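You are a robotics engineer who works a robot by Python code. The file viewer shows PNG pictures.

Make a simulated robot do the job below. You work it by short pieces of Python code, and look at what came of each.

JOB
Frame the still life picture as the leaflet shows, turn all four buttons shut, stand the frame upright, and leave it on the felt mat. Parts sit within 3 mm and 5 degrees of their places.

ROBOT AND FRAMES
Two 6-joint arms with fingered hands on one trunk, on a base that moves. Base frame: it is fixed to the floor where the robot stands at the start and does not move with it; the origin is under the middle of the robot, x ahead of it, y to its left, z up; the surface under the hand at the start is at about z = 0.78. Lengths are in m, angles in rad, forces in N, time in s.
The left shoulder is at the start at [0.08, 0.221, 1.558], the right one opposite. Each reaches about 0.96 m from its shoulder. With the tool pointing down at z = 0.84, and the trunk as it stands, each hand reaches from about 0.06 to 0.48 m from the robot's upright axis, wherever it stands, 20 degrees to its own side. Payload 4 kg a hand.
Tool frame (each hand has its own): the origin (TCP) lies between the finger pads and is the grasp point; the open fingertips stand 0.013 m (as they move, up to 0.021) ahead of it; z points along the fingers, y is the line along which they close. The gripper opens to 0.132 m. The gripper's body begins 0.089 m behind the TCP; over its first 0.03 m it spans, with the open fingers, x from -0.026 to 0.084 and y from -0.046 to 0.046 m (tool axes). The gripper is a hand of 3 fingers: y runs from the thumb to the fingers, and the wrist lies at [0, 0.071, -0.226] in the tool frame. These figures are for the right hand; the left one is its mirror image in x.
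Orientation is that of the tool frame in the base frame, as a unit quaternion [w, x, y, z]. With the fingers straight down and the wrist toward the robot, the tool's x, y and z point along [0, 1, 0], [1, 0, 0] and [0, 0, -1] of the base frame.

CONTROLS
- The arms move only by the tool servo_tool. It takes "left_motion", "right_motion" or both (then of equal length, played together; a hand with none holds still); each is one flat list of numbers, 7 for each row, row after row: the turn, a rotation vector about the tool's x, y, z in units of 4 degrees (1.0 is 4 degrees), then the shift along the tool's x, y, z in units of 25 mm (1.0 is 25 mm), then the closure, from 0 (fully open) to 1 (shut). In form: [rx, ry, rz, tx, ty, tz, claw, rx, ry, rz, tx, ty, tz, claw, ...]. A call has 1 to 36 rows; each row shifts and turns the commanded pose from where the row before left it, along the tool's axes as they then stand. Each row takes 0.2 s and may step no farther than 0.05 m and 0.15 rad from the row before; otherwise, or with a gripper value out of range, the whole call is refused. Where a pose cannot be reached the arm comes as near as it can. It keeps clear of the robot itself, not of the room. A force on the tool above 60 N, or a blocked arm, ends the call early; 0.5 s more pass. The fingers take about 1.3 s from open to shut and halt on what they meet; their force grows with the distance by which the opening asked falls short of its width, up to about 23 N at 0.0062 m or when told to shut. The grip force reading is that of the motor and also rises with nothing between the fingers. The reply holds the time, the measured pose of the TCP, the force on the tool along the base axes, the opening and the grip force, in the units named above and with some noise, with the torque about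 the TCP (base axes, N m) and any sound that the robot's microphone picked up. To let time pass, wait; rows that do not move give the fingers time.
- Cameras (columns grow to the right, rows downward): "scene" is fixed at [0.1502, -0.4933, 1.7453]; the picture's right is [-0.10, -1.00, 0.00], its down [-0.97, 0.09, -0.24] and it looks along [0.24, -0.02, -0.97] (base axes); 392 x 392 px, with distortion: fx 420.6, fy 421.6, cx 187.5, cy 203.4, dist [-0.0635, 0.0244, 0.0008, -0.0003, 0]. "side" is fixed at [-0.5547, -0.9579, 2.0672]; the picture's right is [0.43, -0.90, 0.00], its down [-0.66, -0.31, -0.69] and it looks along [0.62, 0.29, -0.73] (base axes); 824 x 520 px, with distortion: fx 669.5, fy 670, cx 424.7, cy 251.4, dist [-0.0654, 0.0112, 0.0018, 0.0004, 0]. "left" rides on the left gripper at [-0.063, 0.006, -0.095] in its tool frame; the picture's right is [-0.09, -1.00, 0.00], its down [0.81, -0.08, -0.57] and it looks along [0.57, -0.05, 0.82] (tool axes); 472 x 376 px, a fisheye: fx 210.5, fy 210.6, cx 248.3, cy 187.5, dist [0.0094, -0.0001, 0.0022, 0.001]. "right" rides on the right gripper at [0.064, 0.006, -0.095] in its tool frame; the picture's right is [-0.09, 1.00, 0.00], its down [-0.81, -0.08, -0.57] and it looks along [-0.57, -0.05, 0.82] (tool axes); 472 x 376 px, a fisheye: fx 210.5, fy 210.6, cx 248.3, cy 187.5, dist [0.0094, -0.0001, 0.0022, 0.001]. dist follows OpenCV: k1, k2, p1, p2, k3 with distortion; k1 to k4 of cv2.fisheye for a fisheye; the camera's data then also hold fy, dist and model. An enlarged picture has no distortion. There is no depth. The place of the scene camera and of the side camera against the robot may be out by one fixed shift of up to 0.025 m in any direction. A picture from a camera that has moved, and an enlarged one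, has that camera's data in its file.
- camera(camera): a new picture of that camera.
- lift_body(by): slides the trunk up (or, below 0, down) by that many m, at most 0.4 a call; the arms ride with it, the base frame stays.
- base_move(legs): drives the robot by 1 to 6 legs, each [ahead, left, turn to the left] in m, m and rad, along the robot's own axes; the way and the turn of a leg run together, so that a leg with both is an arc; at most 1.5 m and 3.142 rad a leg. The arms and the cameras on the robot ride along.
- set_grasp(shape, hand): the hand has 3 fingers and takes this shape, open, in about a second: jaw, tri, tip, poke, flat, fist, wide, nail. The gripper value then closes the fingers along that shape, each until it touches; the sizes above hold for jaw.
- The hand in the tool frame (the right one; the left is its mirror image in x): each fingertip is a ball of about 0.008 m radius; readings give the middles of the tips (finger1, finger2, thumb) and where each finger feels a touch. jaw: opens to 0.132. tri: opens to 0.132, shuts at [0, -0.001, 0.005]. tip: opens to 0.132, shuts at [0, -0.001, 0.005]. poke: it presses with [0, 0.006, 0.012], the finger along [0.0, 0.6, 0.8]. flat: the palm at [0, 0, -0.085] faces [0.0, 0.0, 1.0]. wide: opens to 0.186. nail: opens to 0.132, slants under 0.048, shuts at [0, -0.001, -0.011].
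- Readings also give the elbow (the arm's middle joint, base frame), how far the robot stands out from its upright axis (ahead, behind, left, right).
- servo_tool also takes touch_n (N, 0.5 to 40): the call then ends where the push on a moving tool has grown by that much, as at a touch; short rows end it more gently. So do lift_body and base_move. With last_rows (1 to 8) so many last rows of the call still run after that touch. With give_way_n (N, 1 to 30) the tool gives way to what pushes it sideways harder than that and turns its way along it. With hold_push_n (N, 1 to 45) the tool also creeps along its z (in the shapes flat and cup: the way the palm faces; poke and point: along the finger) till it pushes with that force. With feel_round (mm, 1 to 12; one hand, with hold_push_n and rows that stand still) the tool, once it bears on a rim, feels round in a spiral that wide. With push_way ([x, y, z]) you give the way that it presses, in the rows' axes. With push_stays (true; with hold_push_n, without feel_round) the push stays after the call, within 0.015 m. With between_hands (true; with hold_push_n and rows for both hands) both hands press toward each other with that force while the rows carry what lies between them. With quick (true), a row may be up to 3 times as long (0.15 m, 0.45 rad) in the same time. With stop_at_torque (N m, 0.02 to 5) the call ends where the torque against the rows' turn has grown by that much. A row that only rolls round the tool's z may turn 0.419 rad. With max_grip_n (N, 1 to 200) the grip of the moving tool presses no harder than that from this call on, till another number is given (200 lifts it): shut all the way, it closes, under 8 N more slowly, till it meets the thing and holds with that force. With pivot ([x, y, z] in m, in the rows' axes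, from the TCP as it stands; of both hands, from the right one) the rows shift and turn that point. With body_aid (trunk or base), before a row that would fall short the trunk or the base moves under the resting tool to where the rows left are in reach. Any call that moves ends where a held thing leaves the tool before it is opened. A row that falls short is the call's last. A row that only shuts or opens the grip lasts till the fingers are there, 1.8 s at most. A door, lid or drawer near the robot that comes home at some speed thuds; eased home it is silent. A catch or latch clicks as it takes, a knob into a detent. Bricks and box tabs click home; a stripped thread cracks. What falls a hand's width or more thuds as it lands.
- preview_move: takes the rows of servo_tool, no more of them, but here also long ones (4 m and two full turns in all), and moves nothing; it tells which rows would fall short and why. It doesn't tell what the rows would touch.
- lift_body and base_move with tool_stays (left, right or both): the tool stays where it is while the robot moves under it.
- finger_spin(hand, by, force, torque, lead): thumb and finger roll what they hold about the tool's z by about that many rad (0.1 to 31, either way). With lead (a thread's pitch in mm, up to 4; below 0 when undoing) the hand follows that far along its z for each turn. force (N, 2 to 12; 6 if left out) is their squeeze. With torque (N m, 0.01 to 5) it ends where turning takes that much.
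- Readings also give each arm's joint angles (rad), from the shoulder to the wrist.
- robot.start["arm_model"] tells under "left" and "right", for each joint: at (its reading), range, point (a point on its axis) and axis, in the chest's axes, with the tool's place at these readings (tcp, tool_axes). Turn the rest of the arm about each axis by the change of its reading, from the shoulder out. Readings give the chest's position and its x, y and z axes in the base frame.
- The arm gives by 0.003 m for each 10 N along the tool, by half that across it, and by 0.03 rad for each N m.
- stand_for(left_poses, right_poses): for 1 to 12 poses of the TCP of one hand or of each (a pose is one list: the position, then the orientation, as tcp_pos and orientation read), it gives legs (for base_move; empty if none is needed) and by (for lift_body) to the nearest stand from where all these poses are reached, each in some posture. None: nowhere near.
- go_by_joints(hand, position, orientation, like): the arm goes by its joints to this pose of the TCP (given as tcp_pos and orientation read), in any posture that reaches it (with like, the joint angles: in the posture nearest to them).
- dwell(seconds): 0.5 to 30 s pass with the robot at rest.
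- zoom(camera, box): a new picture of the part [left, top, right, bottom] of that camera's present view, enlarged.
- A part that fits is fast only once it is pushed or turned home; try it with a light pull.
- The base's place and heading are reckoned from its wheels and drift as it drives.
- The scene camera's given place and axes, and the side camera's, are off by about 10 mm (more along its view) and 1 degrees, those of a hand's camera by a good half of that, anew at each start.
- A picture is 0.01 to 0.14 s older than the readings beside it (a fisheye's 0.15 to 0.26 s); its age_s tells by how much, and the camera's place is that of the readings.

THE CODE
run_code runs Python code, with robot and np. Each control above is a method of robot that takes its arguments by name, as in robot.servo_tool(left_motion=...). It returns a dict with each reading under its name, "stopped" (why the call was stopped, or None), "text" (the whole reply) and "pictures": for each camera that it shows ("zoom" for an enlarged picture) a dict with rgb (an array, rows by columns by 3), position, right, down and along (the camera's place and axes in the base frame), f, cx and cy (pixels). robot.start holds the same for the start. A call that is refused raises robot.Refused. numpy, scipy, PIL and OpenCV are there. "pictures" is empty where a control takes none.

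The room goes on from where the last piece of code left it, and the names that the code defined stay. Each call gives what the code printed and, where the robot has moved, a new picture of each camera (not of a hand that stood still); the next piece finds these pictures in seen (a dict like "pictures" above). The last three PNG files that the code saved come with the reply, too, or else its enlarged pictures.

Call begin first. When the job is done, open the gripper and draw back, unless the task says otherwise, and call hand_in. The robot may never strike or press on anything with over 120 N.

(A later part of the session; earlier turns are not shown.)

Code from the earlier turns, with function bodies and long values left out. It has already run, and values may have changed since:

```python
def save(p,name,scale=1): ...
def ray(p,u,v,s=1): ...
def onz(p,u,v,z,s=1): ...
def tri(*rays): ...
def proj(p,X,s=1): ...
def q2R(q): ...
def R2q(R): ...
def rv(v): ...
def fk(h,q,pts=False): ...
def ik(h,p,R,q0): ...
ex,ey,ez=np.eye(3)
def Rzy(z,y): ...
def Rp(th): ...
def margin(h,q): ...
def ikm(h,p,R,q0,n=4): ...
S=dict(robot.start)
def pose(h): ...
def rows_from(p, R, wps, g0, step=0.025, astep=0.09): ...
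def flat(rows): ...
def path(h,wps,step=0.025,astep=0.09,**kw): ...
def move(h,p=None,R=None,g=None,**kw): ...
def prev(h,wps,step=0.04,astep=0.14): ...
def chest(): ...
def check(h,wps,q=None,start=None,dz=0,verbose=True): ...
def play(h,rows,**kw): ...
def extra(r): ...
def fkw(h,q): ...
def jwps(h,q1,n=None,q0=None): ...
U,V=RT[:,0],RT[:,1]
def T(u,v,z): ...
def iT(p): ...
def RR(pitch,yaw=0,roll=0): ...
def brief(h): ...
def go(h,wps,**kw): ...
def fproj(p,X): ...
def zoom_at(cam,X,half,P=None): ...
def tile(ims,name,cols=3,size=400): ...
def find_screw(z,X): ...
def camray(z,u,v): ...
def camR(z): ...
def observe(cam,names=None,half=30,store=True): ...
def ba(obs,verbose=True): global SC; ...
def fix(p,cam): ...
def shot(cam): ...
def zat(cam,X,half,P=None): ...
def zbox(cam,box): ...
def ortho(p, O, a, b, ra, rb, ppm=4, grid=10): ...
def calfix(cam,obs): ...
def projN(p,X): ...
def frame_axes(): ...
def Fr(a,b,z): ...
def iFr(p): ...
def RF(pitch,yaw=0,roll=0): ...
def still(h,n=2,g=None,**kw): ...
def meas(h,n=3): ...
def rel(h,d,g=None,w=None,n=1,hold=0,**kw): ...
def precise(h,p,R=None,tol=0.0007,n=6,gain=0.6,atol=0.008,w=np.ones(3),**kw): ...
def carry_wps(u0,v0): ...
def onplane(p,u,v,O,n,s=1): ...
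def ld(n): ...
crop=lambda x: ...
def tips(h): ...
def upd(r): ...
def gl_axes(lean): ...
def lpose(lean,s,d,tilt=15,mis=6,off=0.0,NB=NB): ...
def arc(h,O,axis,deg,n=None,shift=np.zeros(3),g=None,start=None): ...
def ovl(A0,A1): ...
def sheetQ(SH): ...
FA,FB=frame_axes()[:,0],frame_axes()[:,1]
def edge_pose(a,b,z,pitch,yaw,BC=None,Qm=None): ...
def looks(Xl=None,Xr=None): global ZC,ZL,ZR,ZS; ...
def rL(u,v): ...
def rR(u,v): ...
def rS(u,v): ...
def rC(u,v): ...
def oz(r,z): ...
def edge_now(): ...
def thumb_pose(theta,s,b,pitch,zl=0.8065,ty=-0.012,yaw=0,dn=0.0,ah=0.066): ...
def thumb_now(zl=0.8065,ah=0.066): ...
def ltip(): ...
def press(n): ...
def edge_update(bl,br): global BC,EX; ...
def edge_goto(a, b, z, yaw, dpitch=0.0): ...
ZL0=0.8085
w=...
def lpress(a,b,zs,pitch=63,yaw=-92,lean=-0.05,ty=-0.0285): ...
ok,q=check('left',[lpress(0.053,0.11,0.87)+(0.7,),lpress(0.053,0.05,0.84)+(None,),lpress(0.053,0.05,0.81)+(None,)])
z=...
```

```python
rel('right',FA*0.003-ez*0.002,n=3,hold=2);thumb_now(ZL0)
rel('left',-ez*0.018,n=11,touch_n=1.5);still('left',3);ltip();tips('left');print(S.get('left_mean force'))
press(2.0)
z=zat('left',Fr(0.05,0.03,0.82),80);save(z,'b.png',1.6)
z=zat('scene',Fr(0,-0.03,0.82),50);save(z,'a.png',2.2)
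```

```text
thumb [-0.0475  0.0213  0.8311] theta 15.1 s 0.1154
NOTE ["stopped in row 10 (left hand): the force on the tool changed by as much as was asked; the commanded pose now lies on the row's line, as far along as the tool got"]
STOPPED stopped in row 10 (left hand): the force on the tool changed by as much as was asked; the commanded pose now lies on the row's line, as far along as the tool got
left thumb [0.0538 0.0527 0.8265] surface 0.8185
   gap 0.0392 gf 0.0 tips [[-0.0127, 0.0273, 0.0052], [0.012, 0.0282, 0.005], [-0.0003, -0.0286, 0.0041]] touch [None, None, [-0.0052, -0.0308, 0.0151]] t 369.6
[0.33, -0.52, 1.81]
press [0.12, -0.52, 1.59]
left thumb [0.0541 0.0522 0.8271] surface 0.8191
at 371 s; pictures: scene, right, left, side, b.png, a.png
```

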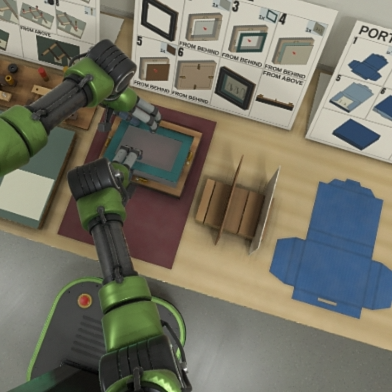

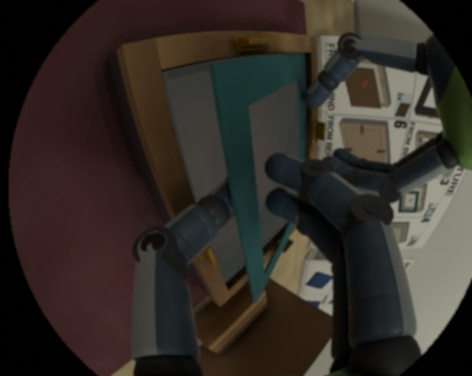

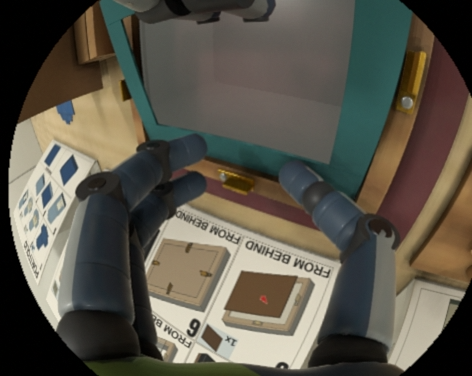

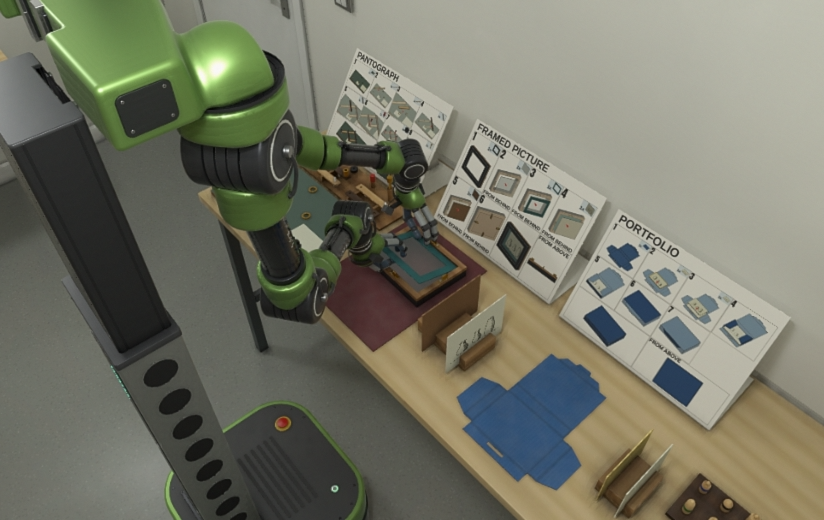

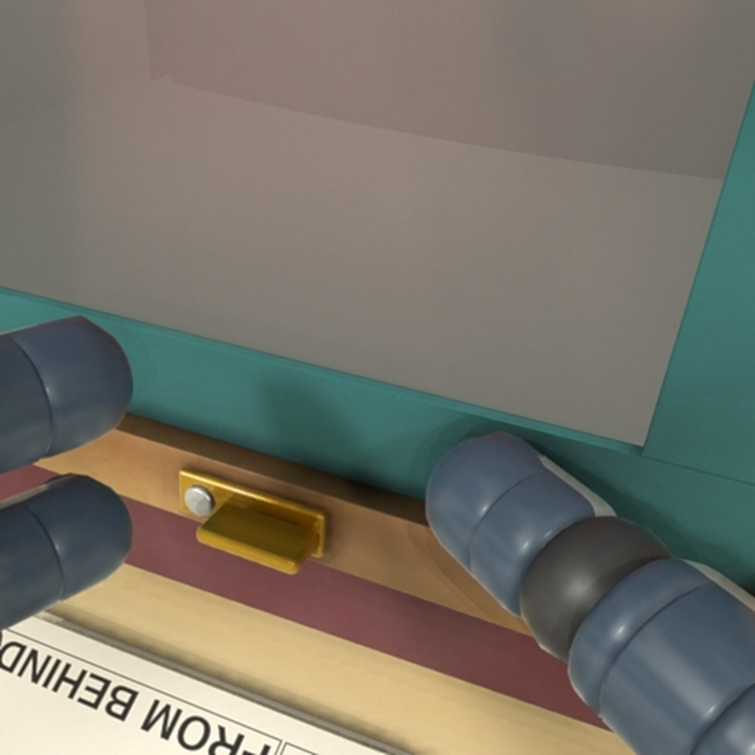

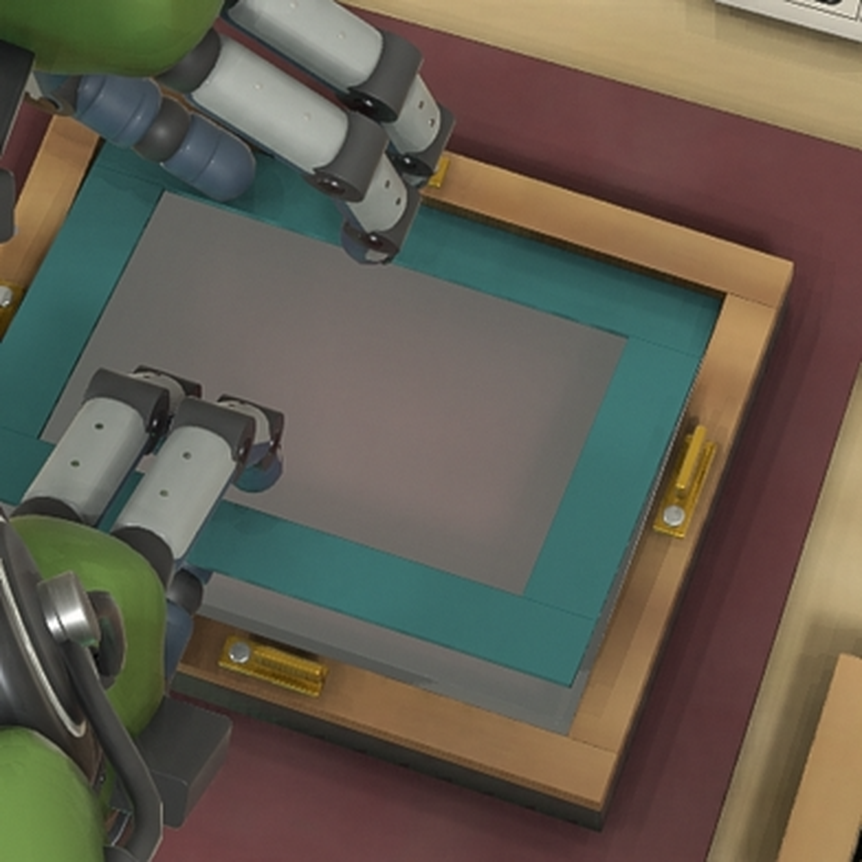

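```python
r=rel('right',-FA*0.031+ez*0.0005,n=22,hold=2);thumb_now(ZL0);print(S.get('left_mean force'),S.get('right_mean force'));ltip()
z=zat('side',Fr(-0.01,-0.02,0.82),50);save(z,'b.png',1.3)
z=zat('scene',Fr(0,-0.03,0.82),50);save(z,'a.png',2.2)
```

```text
thumb [-0.0793  0.022   0.8322] theta 12.3 s 0.147
[-0.66, -0.14, -0.22] [-0.11, 0.77, -0.12]
left thumb [0.0545 0.0529 0.8227] surface 0.8147
at 376 s; pictures: scene, right, left, side, b.png, a.png
```

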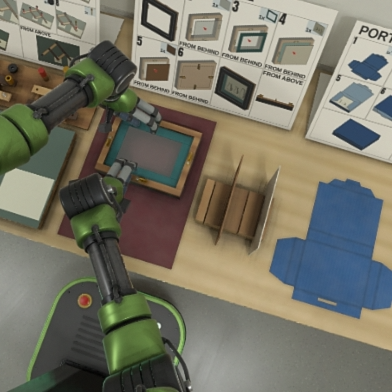

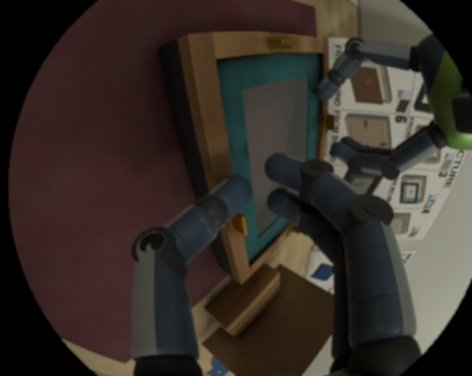

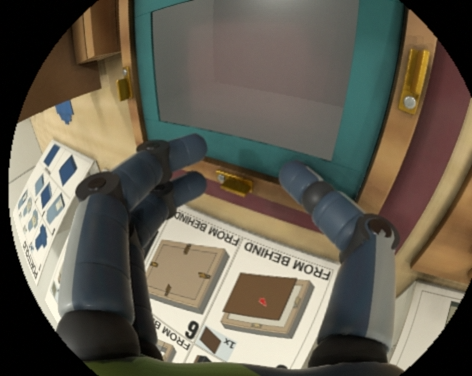

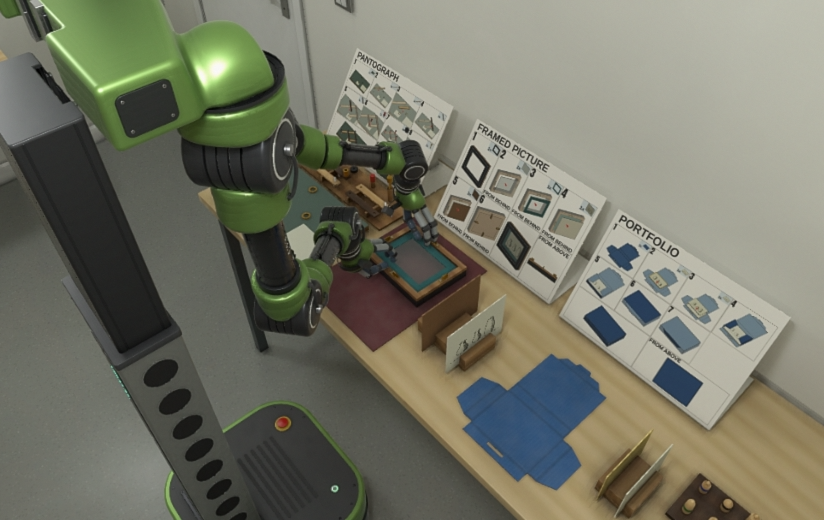

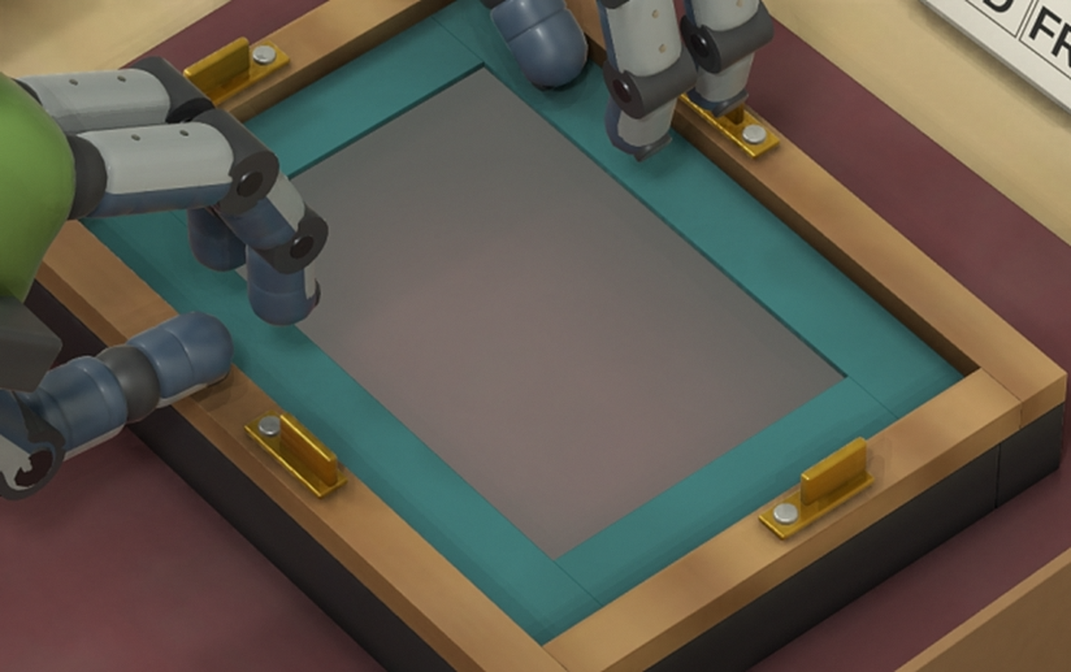

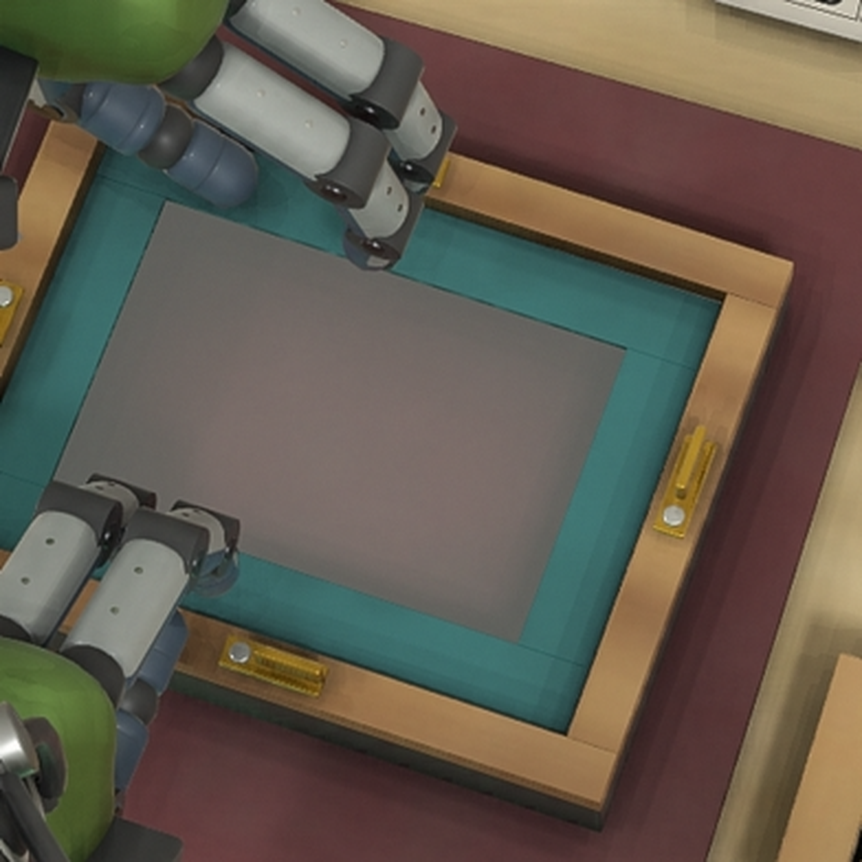

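```python
def clear_hands():
    rel('left',ez*0.03,n=3)
    go('left',[(Fr(0.045,0.10,0.90),RF(58,-92),0.45),(Fr(0.045,0.165,0.925),RF(55,-88),None)])
    rel('right',-FA*0.01+ez*0.03,n=3,g=0.88)
clear_hands()
r=upd(robot.lift_body(by=0.045))
go('right',[(T(-0.09,-0.03,0.94),RR(60,15),None),(T(-0.09,-0.09,0.97),rv(V*-0.12)@RR(74,60),None),(T(-0.092,-0.16,0.98),rv(V*-0.05)@RR(86,88),None),(T(-0.09,-0.325,0.97),RR(90,91.1),None),(T(-0.09,-0.3255,0.95),RR(90,91.1),None)])
precise('right',T(-0.09,-0.3255,0.946),RR(90,91.1),n=3);tips('right')
ZR=zbox('right',[170,10,340,300]);save(ZR,'a.png',2)
ZS=zbox('side',[435,285,515,380]);save(ZS,'b.png',1.5)
```

```text
left t 379.2 uvz [0.0283 0.1304 0.929 ] z [ 0.012 -0.573 -0.819] y [ 0.018 -0.819  0.573] F [-0.3  0.3  0.4] T [-0.03 -0.01 -0.01] gap 0.0722 gf 0.1 q [ 0.01  0.39  0.    1.16 -0.09 -1.55 -1.56] stop None
right t 388.1 uvz [-0.091 -0.326  0.953] z [ 0.003  0.005 -1.   ] y [-0.02   1.     0.005] F [ 0.3 -1.   0. ] T [-0.01 -0.03 -0.02] gap 0.0164 gf 0.0 q [ 0.03  0.05  0.    1.56 -0.69 -1.57 -1.63] stop None
right t 392.0 uvz [-0.0897 -0.3249  0.9458] z [-0.001  0.004 -1.   ] y [-0.02   1.     0.004] F [ 0.3  0.6 -0.2] T [ 0.02 -0.01  0.01] gap 0.0164 gf 0.1 q [ 0.03  0.05  0.    1.54 -0.69 -1.56 -1.61] stop None
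   gap 0.0164 gf 0.1 tips [[0.0124, 0.0159, 0.005], [-0.0122, 0.0155, 0.0048], [-0.0001, -0.0171, 0.004]] touch None t 392.0
at 392 s; pictures: scene, right, left, side, a.png, b.png
```

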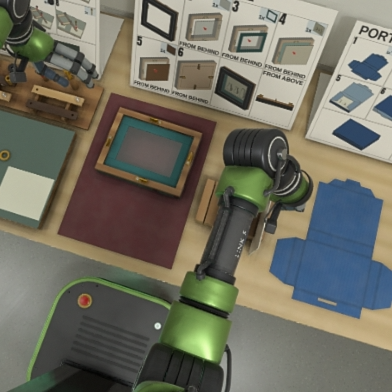

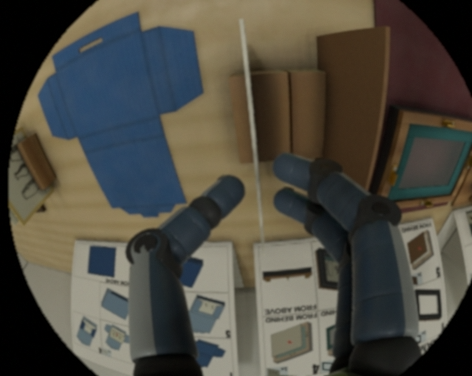

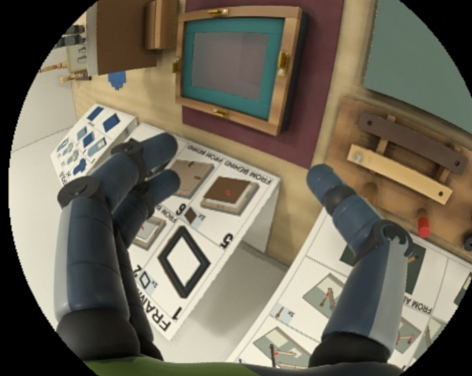

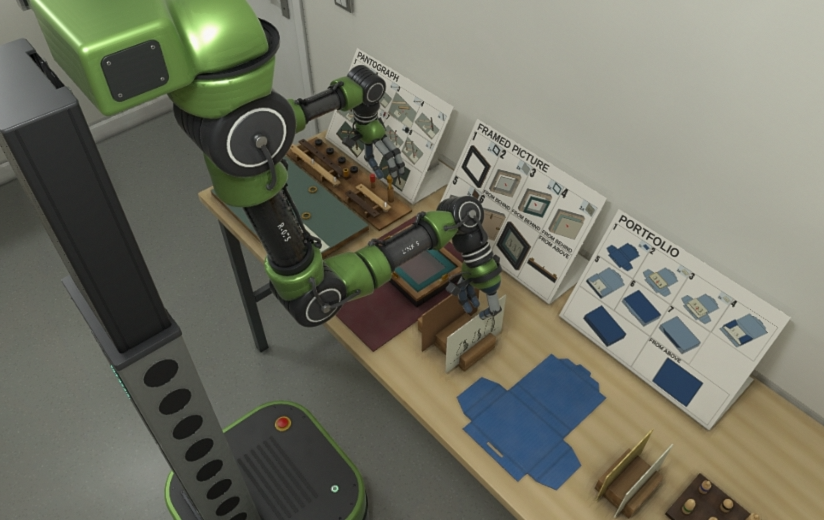

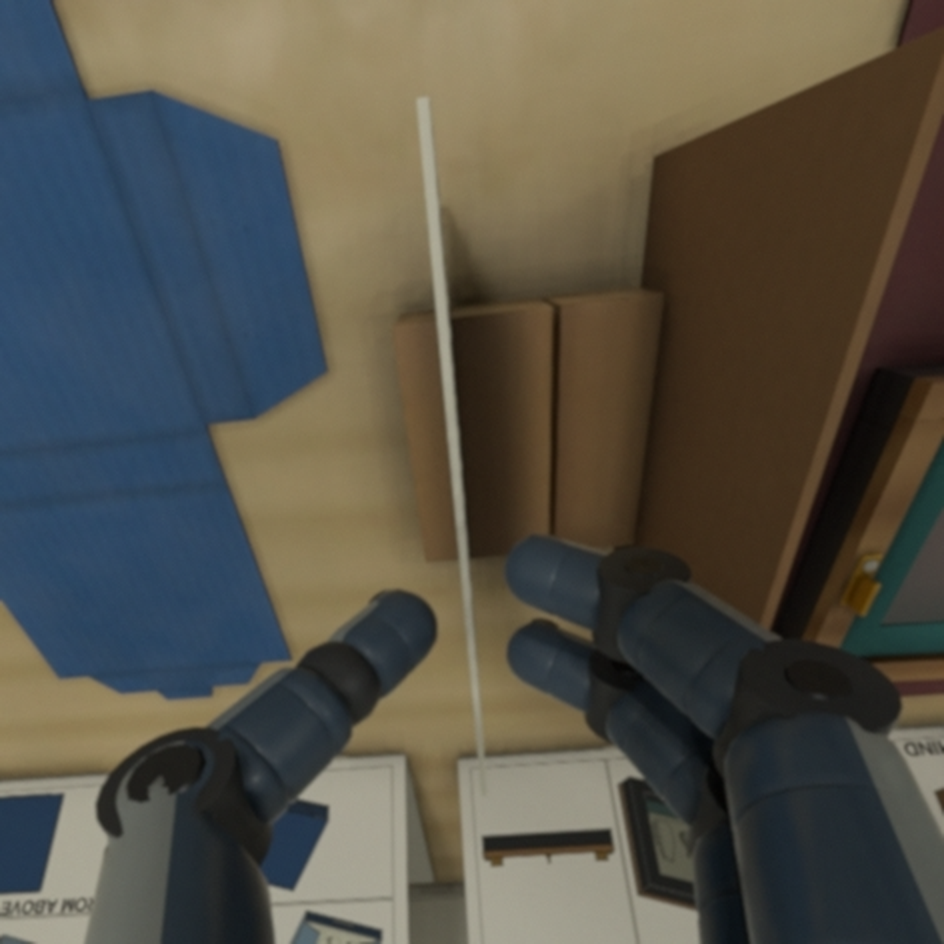

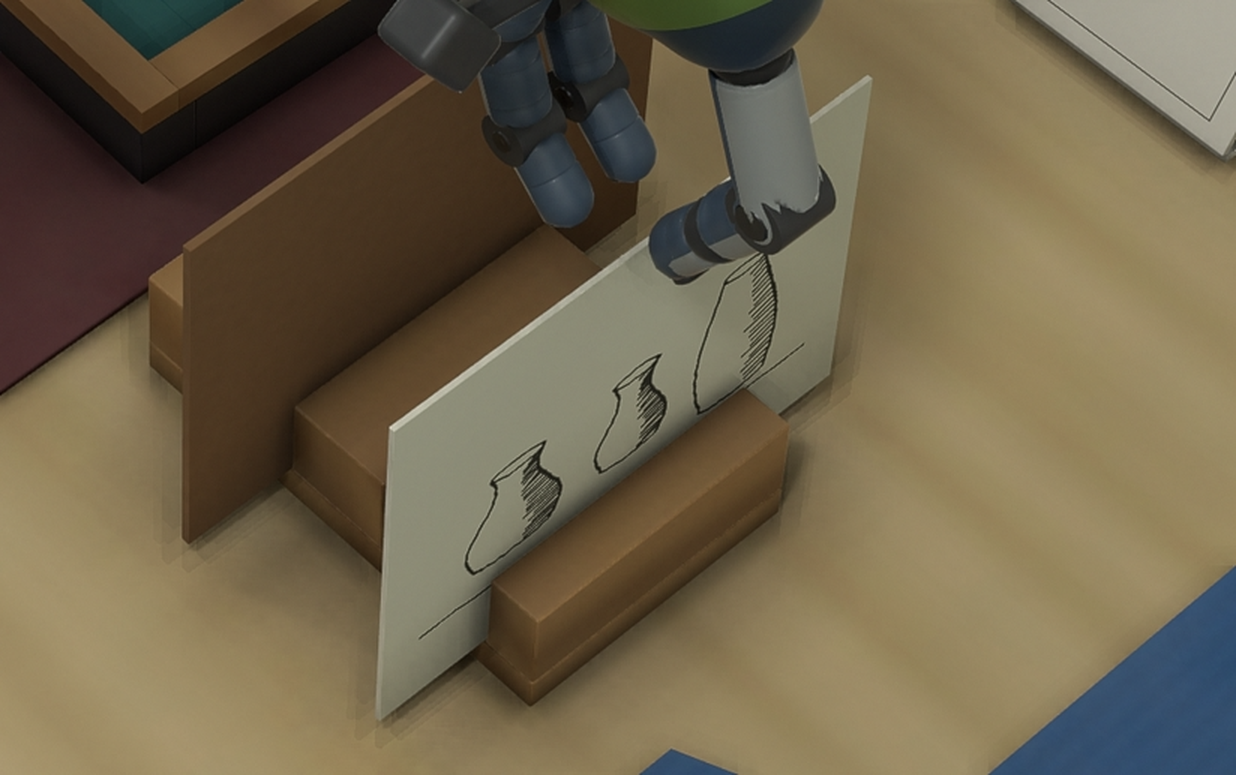

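```python
nt,e=tri(ray(ZR,423,98,2),ray(ZS,392,429,1.5));print(iT(nt),e);ft,e=tri(ray(ZR,484,795,2),ray(ZS,869,76,1.5));print(iT(ft),e)
nt=onz(ZR,423,98,0.9237,2);ft=onz(ZR,484,795,0.9237,2);print(iT(nt),iT(ft))
mt=(nt+ft)/2;m=iT(mt)
tgt=T(m[0]-0.0005,m[1]+0.0003,0.883)
move('right',tgt,step=0.008,touch_n=3.0);precise('right',tgt,None,w=np.array([.6,1,.4]),touch_n=3.0,n=3)
still('right',1,g=1.0,max_grip_n=8);still('right',3);tips('right')
GRASP=meas('right',1)
Gp,GRm=GRASP; g1=(ft-nt)/np.linalg.norm(ft-nt);nt=mt-g1*0.0893;ft=mt+g1*0.0893
SH=np.array([GRm.T@(c-Gp) for c in (nt-ez*0.1333,ft-ez*0.1333,nt,ft)]);print(SH)
Q=np.eye(3);BC=np.array([(SH[0][0]+SH[1][0])/2,-0.008,(SH[0][2]+SH[1][2])/2])
move('right',T(m[0],m[1],0.94),step=0.01);brief('right');tips('right')
w=[(T(m[0],m[1],1.035),RR(90,91.1),None),(T(-0.09,-0.27,1.038),RR(89,91),None),(T(-0.09,-0.20,1.038),RR(86,91),None),(T(-0.085,-0.16,0.99),RR(84,89),None),(T(-0.07,-0.10,0.95),rv(V*-0.1)@RR(80,75),None),(T(-0.05,-0.06,0.942),rv(V*-0.12)@RR(72,50),None),(Fr(-0.025,0,0.936),RF(66,22),None),edge_pose(0.04,0,0.84,58,9)+(None,)]
ok,q=check('right',w)
for p_,R_,g in w: print([iT(p_+R_@c).round(3).tolist() for c in SH[:2]])
```

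```text
[-0.1792 -0.3266  0.9221] [0.0001, 0.0001]
[ 0.0009 -0.323   0.9225] [0.0002, 0.0002]
[-0.179  -0.3265  0.9237] [-0.0011 -0.3232  0.9237]
right t 398.8 uvz [-0.091  -0.3227  0.8829] z [-0.001  0.004 -1.   ] y [-0.02   1.     0.004] F [-1.4 -0.2 -1.1] T [-0.    0.01 -0.02] gap 0.0164 gf 0.1 q [ 0.02  0.08  0.    1.31 -0.7  -1.41 -1.49] stop None
   gap 0.0012 gf 8.1 tips [[0.0119, 0.006, 0.0047], [-0.0119, 0.0057, 0.005], [0.0004, -0.0089, 0.003]] touch [[0.011, 0.0005, 0.0052], [-0.0113, -0.0002, 0.0049], [-0.0005, -0.0027, 0.0032]] t 400.7
[[ 0.0884 -0.0023  0.0926]
 [-0.0902 -0.0025  0.0924]
 [ 0.0885 -0.0018 -0.0407]
 [-0.0901 -0.002  -0.0409]]
right t 403.0 uvz [-0.0894 -0.325   0.9399] z [-0.001  0.004 -1.   ] y [-0.02   1.     0.004] F [-0.6  0.1 -0.6] T [-0.03 -0.01 -0.01] gap 0.0014 gf 7.9 q [ 0.03  0.06  0.    1.52 -0.69 -1.54 -1.6 ] stop None
   gap 0.0014 gf 7.9 tips [[0.0119, 0.006, 0.0047], [-0.0123, 0.0071, 0.0049], [0.0004, -0.0089, 0.003]] touch [[0.0109, -0.0001, 0.0037], [-0.0114, 0.0004, 0.0042], [0.0002, -0.0022, 0.0038]] t 403.0
  chk right [ 0.315 -0.69   1.035] [ 0.02  0.07  0.    1.77 -0.71 -1.75 -1.78] err 0.0 margin 0.26 jump 0.09
  chk right [ 0.337 -0.64   1.038] [-0.1   0.08  0.    1.77 -0.71 -1.84 -1.68] err 0.0 margin 0.17 jump 0.06
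  chk right [ 0.365 -0.576  1.038] [-0.24  0.11  0.    1.74 -0.66 -1.93 -1.56] err 0.0 margin 0.08 jump 0.07
  chk right [ 0.385 -0.541  0.99 ] [-0.31  0.14  0.    1.58 -0.59 -1.87 -1.38] err 0.0 margin 0.11 jump 0.09
  chk right [ 0.423 -0.492  0.95 ] [-0.4   0.18  0.    1.41 -0.46 -1.82 -0.94] err 0.0 margin 0.15 jump 0.22
  chk right [ 0.457 -0.463  0.942] [-0.41  0.2   0.    1.36 -0.22 -1.79 -0.46] err 0.0 margin 0.18 jump 0.12
  chk right [ 0.474 -0.44   0.936] [-0.44  0.26  0.    1.26  0.02 -1.8   0.08] err 0.0 margin 0.19 jump 0.14
  chk right [ 0.493 -0.455  0.923] [-0.44  0.23  0.    1.24  0.04 -1.61  0.3 ] err 0.0 margin 0.3 jump 0.11
[[-0.178, -0.329, 0.942], [0.0, -0.326, 0.943]]
[[-0.178, -0.272, 0.945], [0.0, -0.269, 0.946]]
[[-0.178, -0.197, 0.946], [0.0, -0.194, 0.946]]
[[-0.173, -0.151, 0.898], [0.005, -0.154, 0.898]]
[[-0.142, -0.064, 0.851], [0.029, -0.11, 0.868]]
[[-0.09, 0.017, 0.848], [0.046, -0.098, 0.864]]
[[-0.043, 0.063, 0.85], [0.022, -0.103, 0.851]]
[[0.013, 0.056, 0.843], [0.038, -0.121, 0.843]]
at 403 s; pictures: scene, right, side
```

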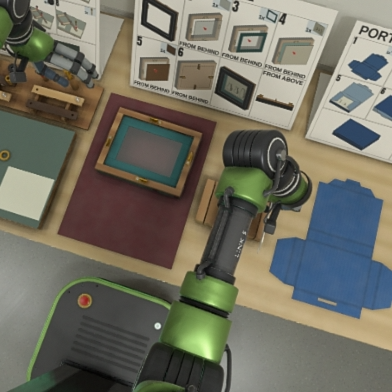

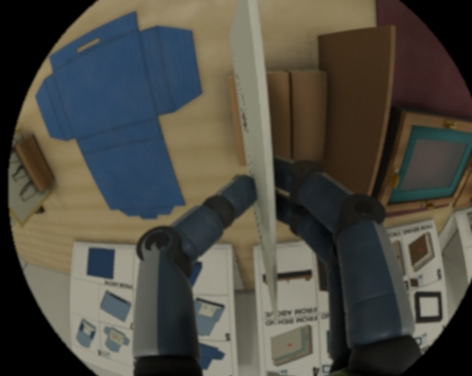

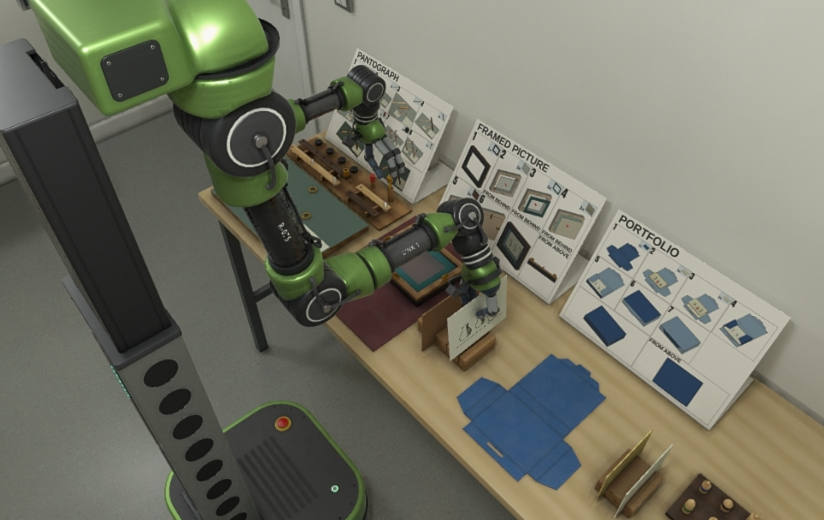

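```python
BC=np.array([-0.0008,-0.014,0.091])
w[-1]=edge_pose(0.04,0,0.84,56,9)+(None,);w[-2]=(Fr(-0.025,0,0.94),RF(65,22),None)
path('right',w[:4],step=0.015,astep=0.06);brief('right');tips('right')
if S['right_fingertips'][2][1]<-0.005:
    path('right',w[4:],step=0.012,astep=0.06);brief('right');tips('right')
    r=upd(robot.lift_body(by=-0.045,tool_stays='both'))
    go('left',[(Fr(0.045,0.158,0.917),RF(55,-88),0.45)]);robot.dwell(seconds=0.5)
    looks(Fr(0.025,0.085,0.83),Fr(0.05,-0.085,0.83))
```

```text
right t 407.7 uvz [-0.0887 -0.1605  0.9888] z [ 0.001  0.098 -0.995] y [0.018 0.995 0.098] F [ 0.8  0.8 -0.3] T [ 0.02 -0.01  0.01] gap 0.0007 gf 8.1 q [-0.31  0.12  0.    1.6  -0.59 -1.88 -1.38] stop None
   gap 0.0007 gf 8.1 tips [[0.0119, 0.006, 0.0047], [-0.0123, 0.0071, 0.0049], [0.0004, -0.0089, 0.003]] touch [[0.0109, 0.0, 0.0039], [-0.0115, 0.0003, 0.0036], [-0.0004, -0.0017, 0.0033]] t 407.7
right t 413.9 uvz [-0.0165 -0.0351  0.9252] z [ 0.551  0.089 -0.83 ] y [0.821 0.117 0.558] F [-0.6 -1.  -0.1] T [ 0.03 -0.01  0.04] gap 0.0006 gf 7.7 q [-0.44  0.21  0.    1.28  0.04 -1.59  0.3 ] stop None
   gap 0.0006 gf 7.7 tips [[0.0119, 0.006, 0.0047], [-0.0123, 0.0071, 0.0049], [0.0004, -0.0089, 0.003]] touch [[0.0113, 0.0002, 0.0042], [-0.0121, -0.0004, 0.0041], [0.0002, -0.0021, 0.0041]] t 413.9
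left t 416.4 uvz [0.0257 0.1236 0.9151] z [ 0.013 -0.573 -0.819] y [ 0.02  -0.819  0.573] F [ 0.4 -0.2  0. ] T [ 0.   -0.01 -0.01] gap 0.0722 gf 0.1 q [-0.    0.39  0.    1.11 -0.09 -1.51 -1.54] stop None
at 417 s; pictures: scene, right, left, side, a.png
```

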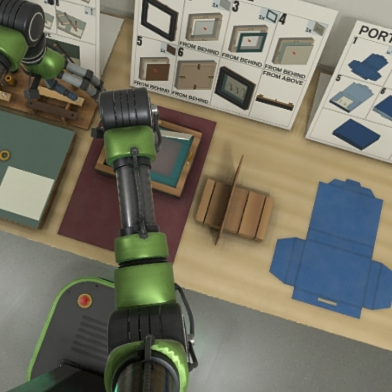

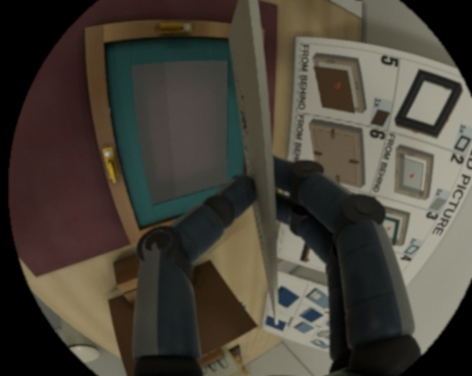

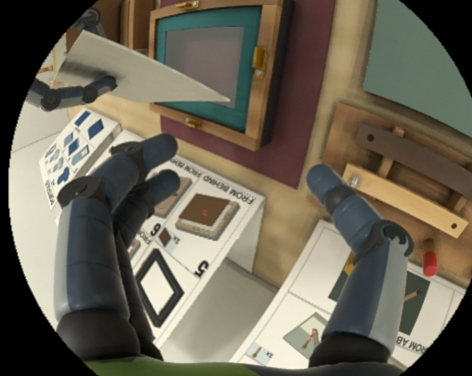

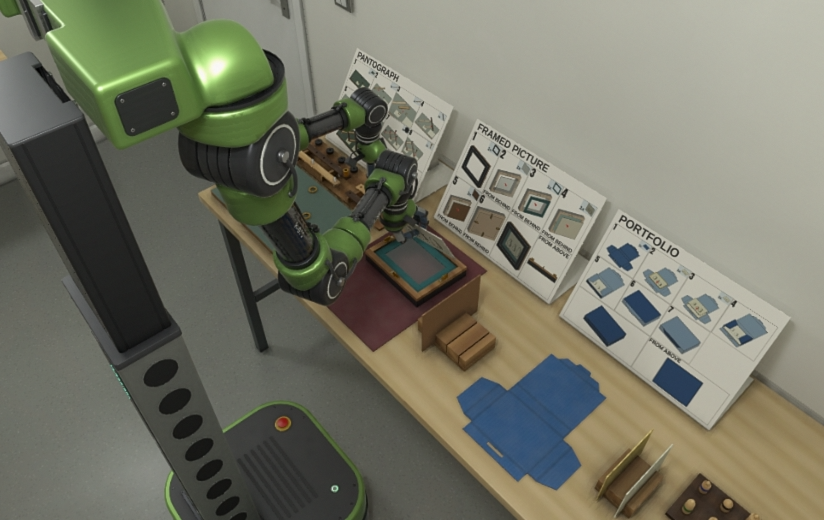

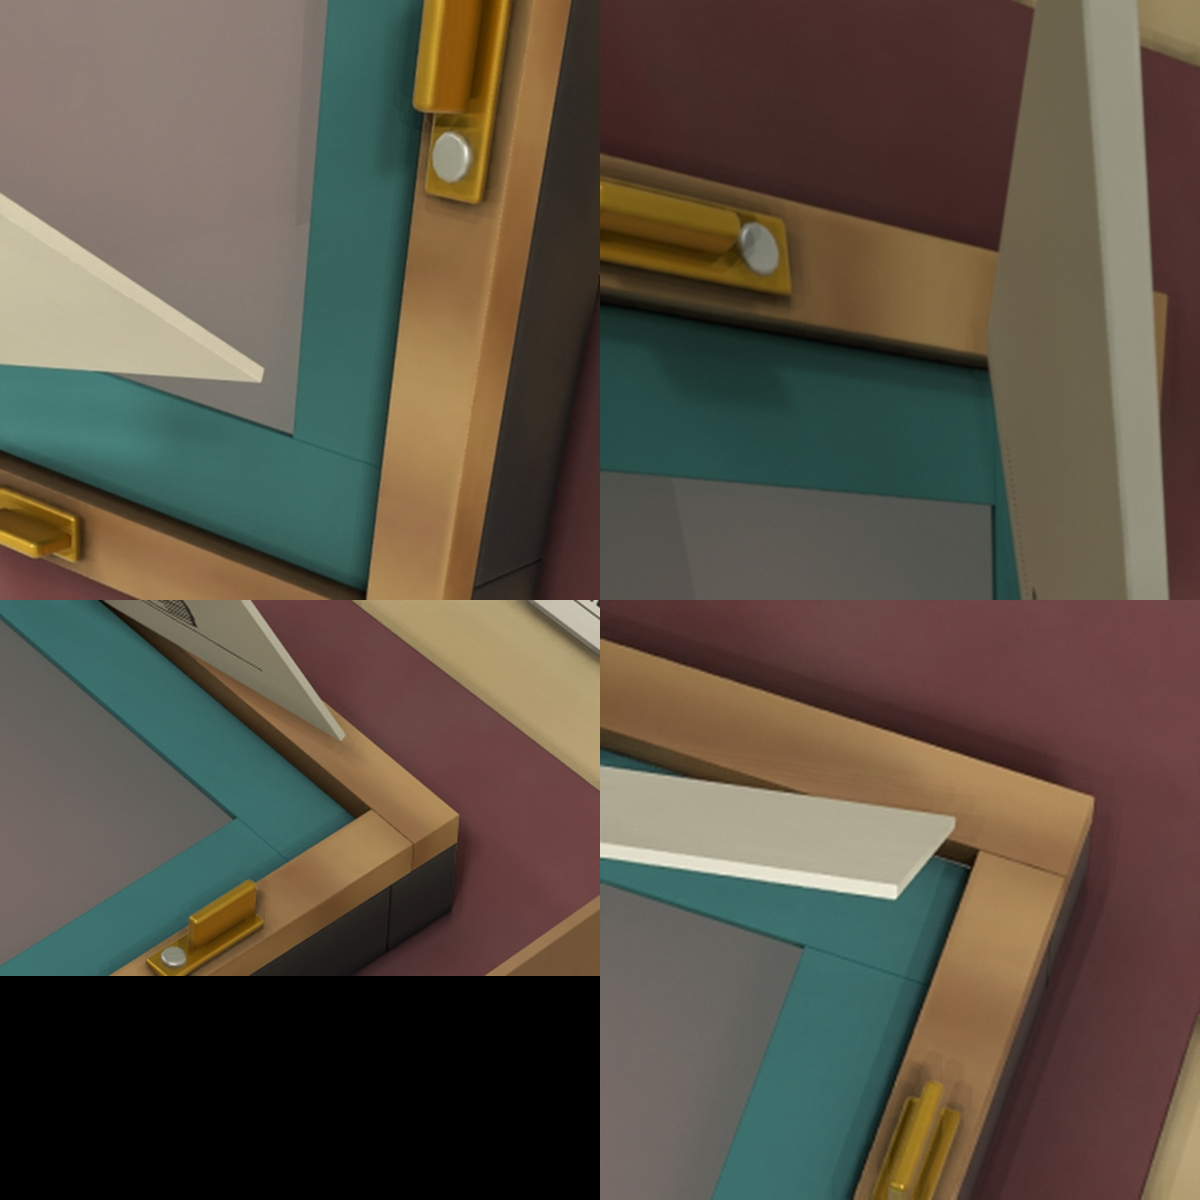

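```python
br,e1_=tri(rS(342,740),rC(954,825));bl,e2_=tri(rL(264,370),rR(989,332));print(e1_,e2_)
edge_update(bl,br)
pz=edge_goto(0.041,0,0.8195,10.5)
move('right',*pz,step=0.005,astep=0.03,touch_n=2.5);precise('right',*pz,w=np.array([.3,1,.6]),n=4);tips('right');print(iFr(edge_now()))
looks(Fr(0.025,0.085,0.82),Fr(0.05,-0.085,0.82))
```

```text
[0.0001, 0.0001] [0.0004, 0.0004]
BL [0.0278 0.0879 0.8441] BR [ 0.0586 -0.0885  0.8457] len 0.1791 yaw 9.9 BC [-0.001  -0.012   0.0896]
right t 421.1 uvz [-0.0177 -0.0388  0.9002] z [ 0.554  0.094 -0.827] y [0.818 0.124 0.562] F [0.1 0.  0. ] T [-0.01 -0.    0.05] gap 0.0006 gf 7.7 q [-0.44  0.19  0.    1.36  0.04 -1.64  0.29] stop None
   gap 0.0006 gf 7.7 tips [[0.0119, 0.006, 0.0047], [-0.0123, 0.0071, 0.0049], [0.0004, -0.0089, 0.003]] touch [[0.0113, -0.0004, 0.0048], [-0.0121, 0.0002, 0.0042], [0.0002, -0.002, 0.0038]] t 421.1
[0.0412 0.0002 0.8193]
at 421 s; pictures: scene, right, side, a.png
```

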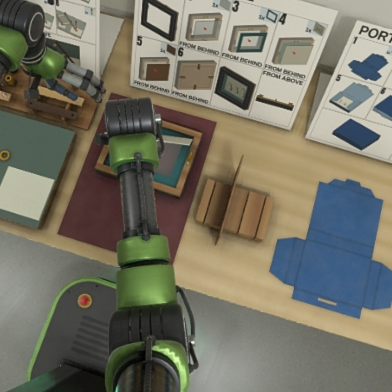

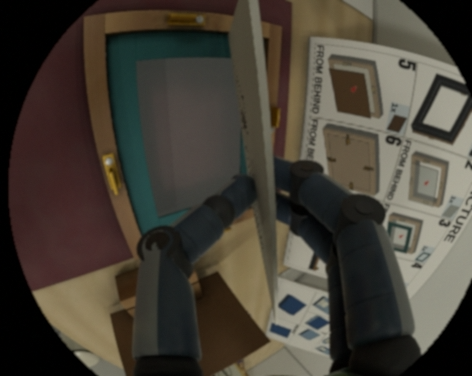

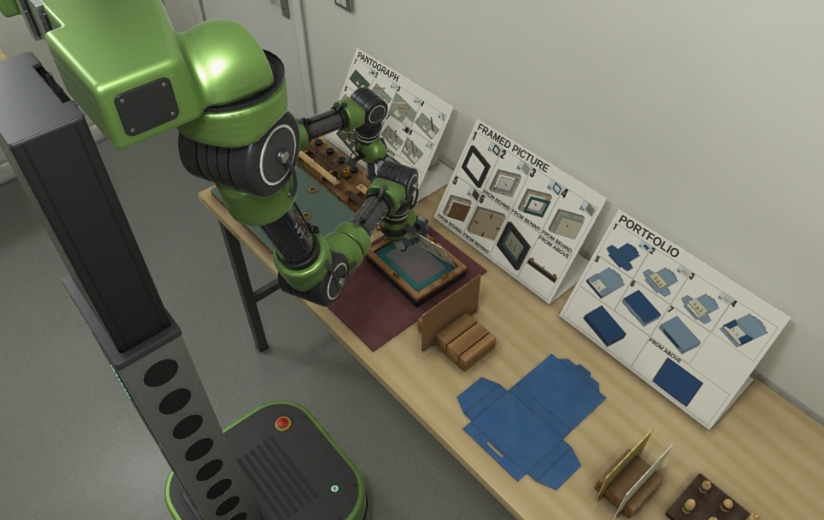

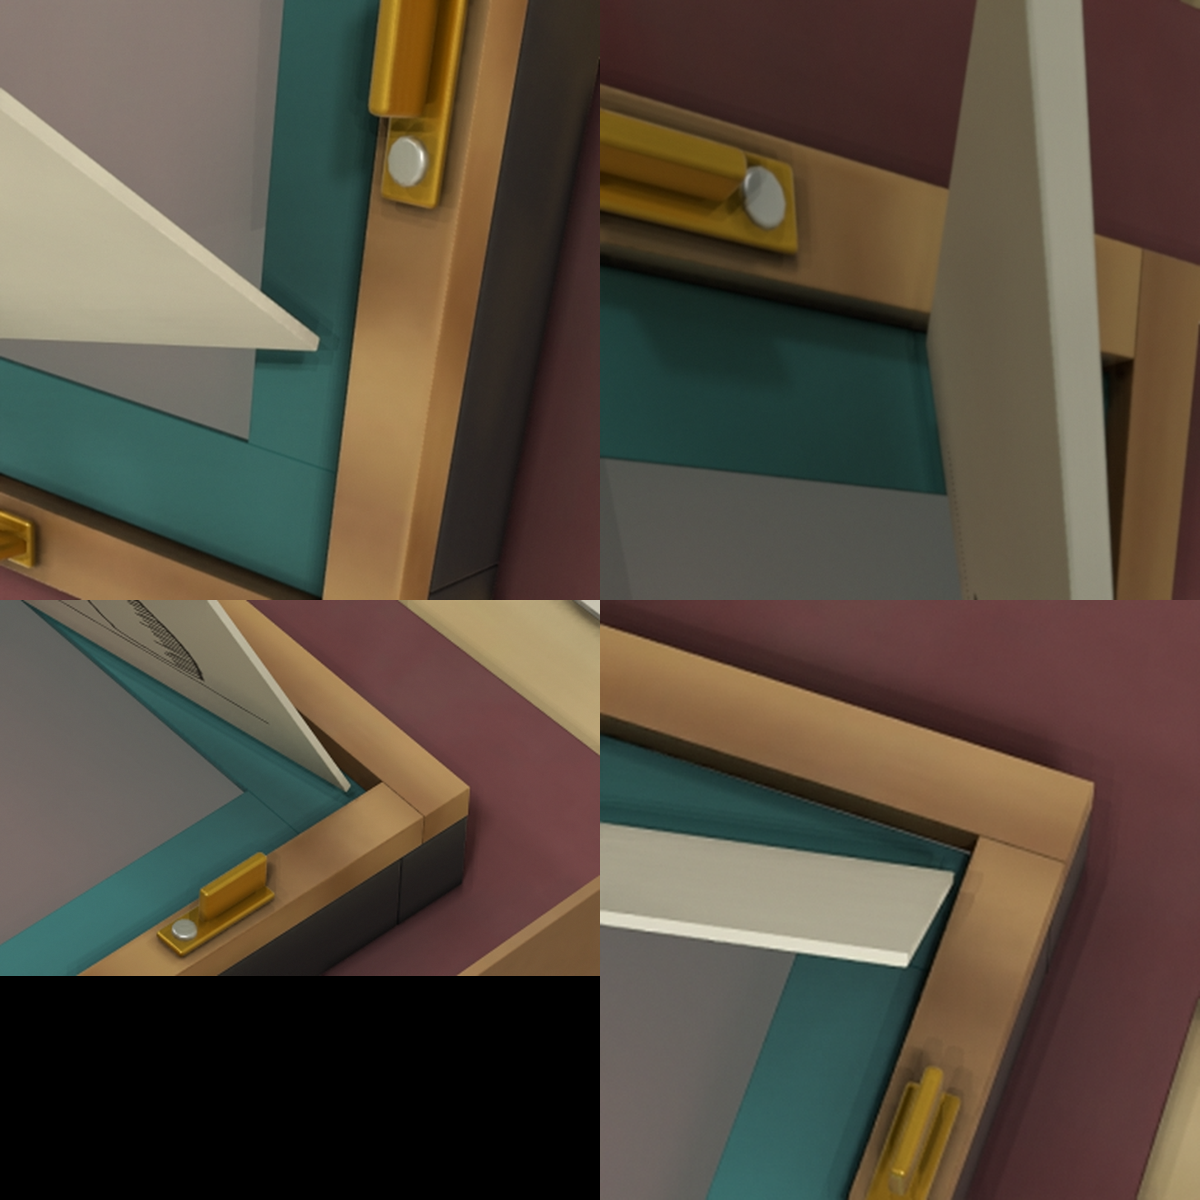

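```python
br,e1_=tri(rS(346,791),rC(953,879));bl,e2_=tri(rL(319,339),rR(927,345));print(e1_,e2_)
edge_update(bl,br)
c=iFr(edge_now())
rel('right',-FB*c[1]*0.8+ez*(0.8095-c[2]),n=7,touch_n=1.5);still('right',2);brief('right');print(S.get('right_mean force'),iFr(edge_now()))
looks(Fr(0.025,0.085,0.815),Fr(0.05,-0.085,0.815))
```

```text
[0.0001, 0.0001] [0.0002, 0.0002]
BL [0.0253 0.087  0.8203] BR [ 0.0577 -0.089   0.8201] len 0.179 yaw 10.4 BC [-0.0022 -0.0115  0.0889]
NOTE ["stopped in row 7 (right hand): the force on the tool changed by as much as was asked; the commanded pose now lies on the row's line, as far along as the tool got"]
STOPPED stopped in row 7 (right hand): the force on the tool changed by as much as was asked; the commanded pose now lies on the row's line, as far along as the tool got
right t 423.8 uvz [-0.0182 -0.0392  0.8916] z [ 0.554  0.094 -0.827] y [0.818 0.124 0.562] F [ 0.4 -0.1  0.2] T [ 0.03 -0.01 -0.01] gap 0.0006 gf 7.9 q [-0.44  0.2   0.    1.32  0.04 -1.61  0.29] stop None
[0.06, 0.37, -0.46] [ 0.041  -0.0014  0.8116]
at 424 s; pictures: scene, right, side, a.png
```

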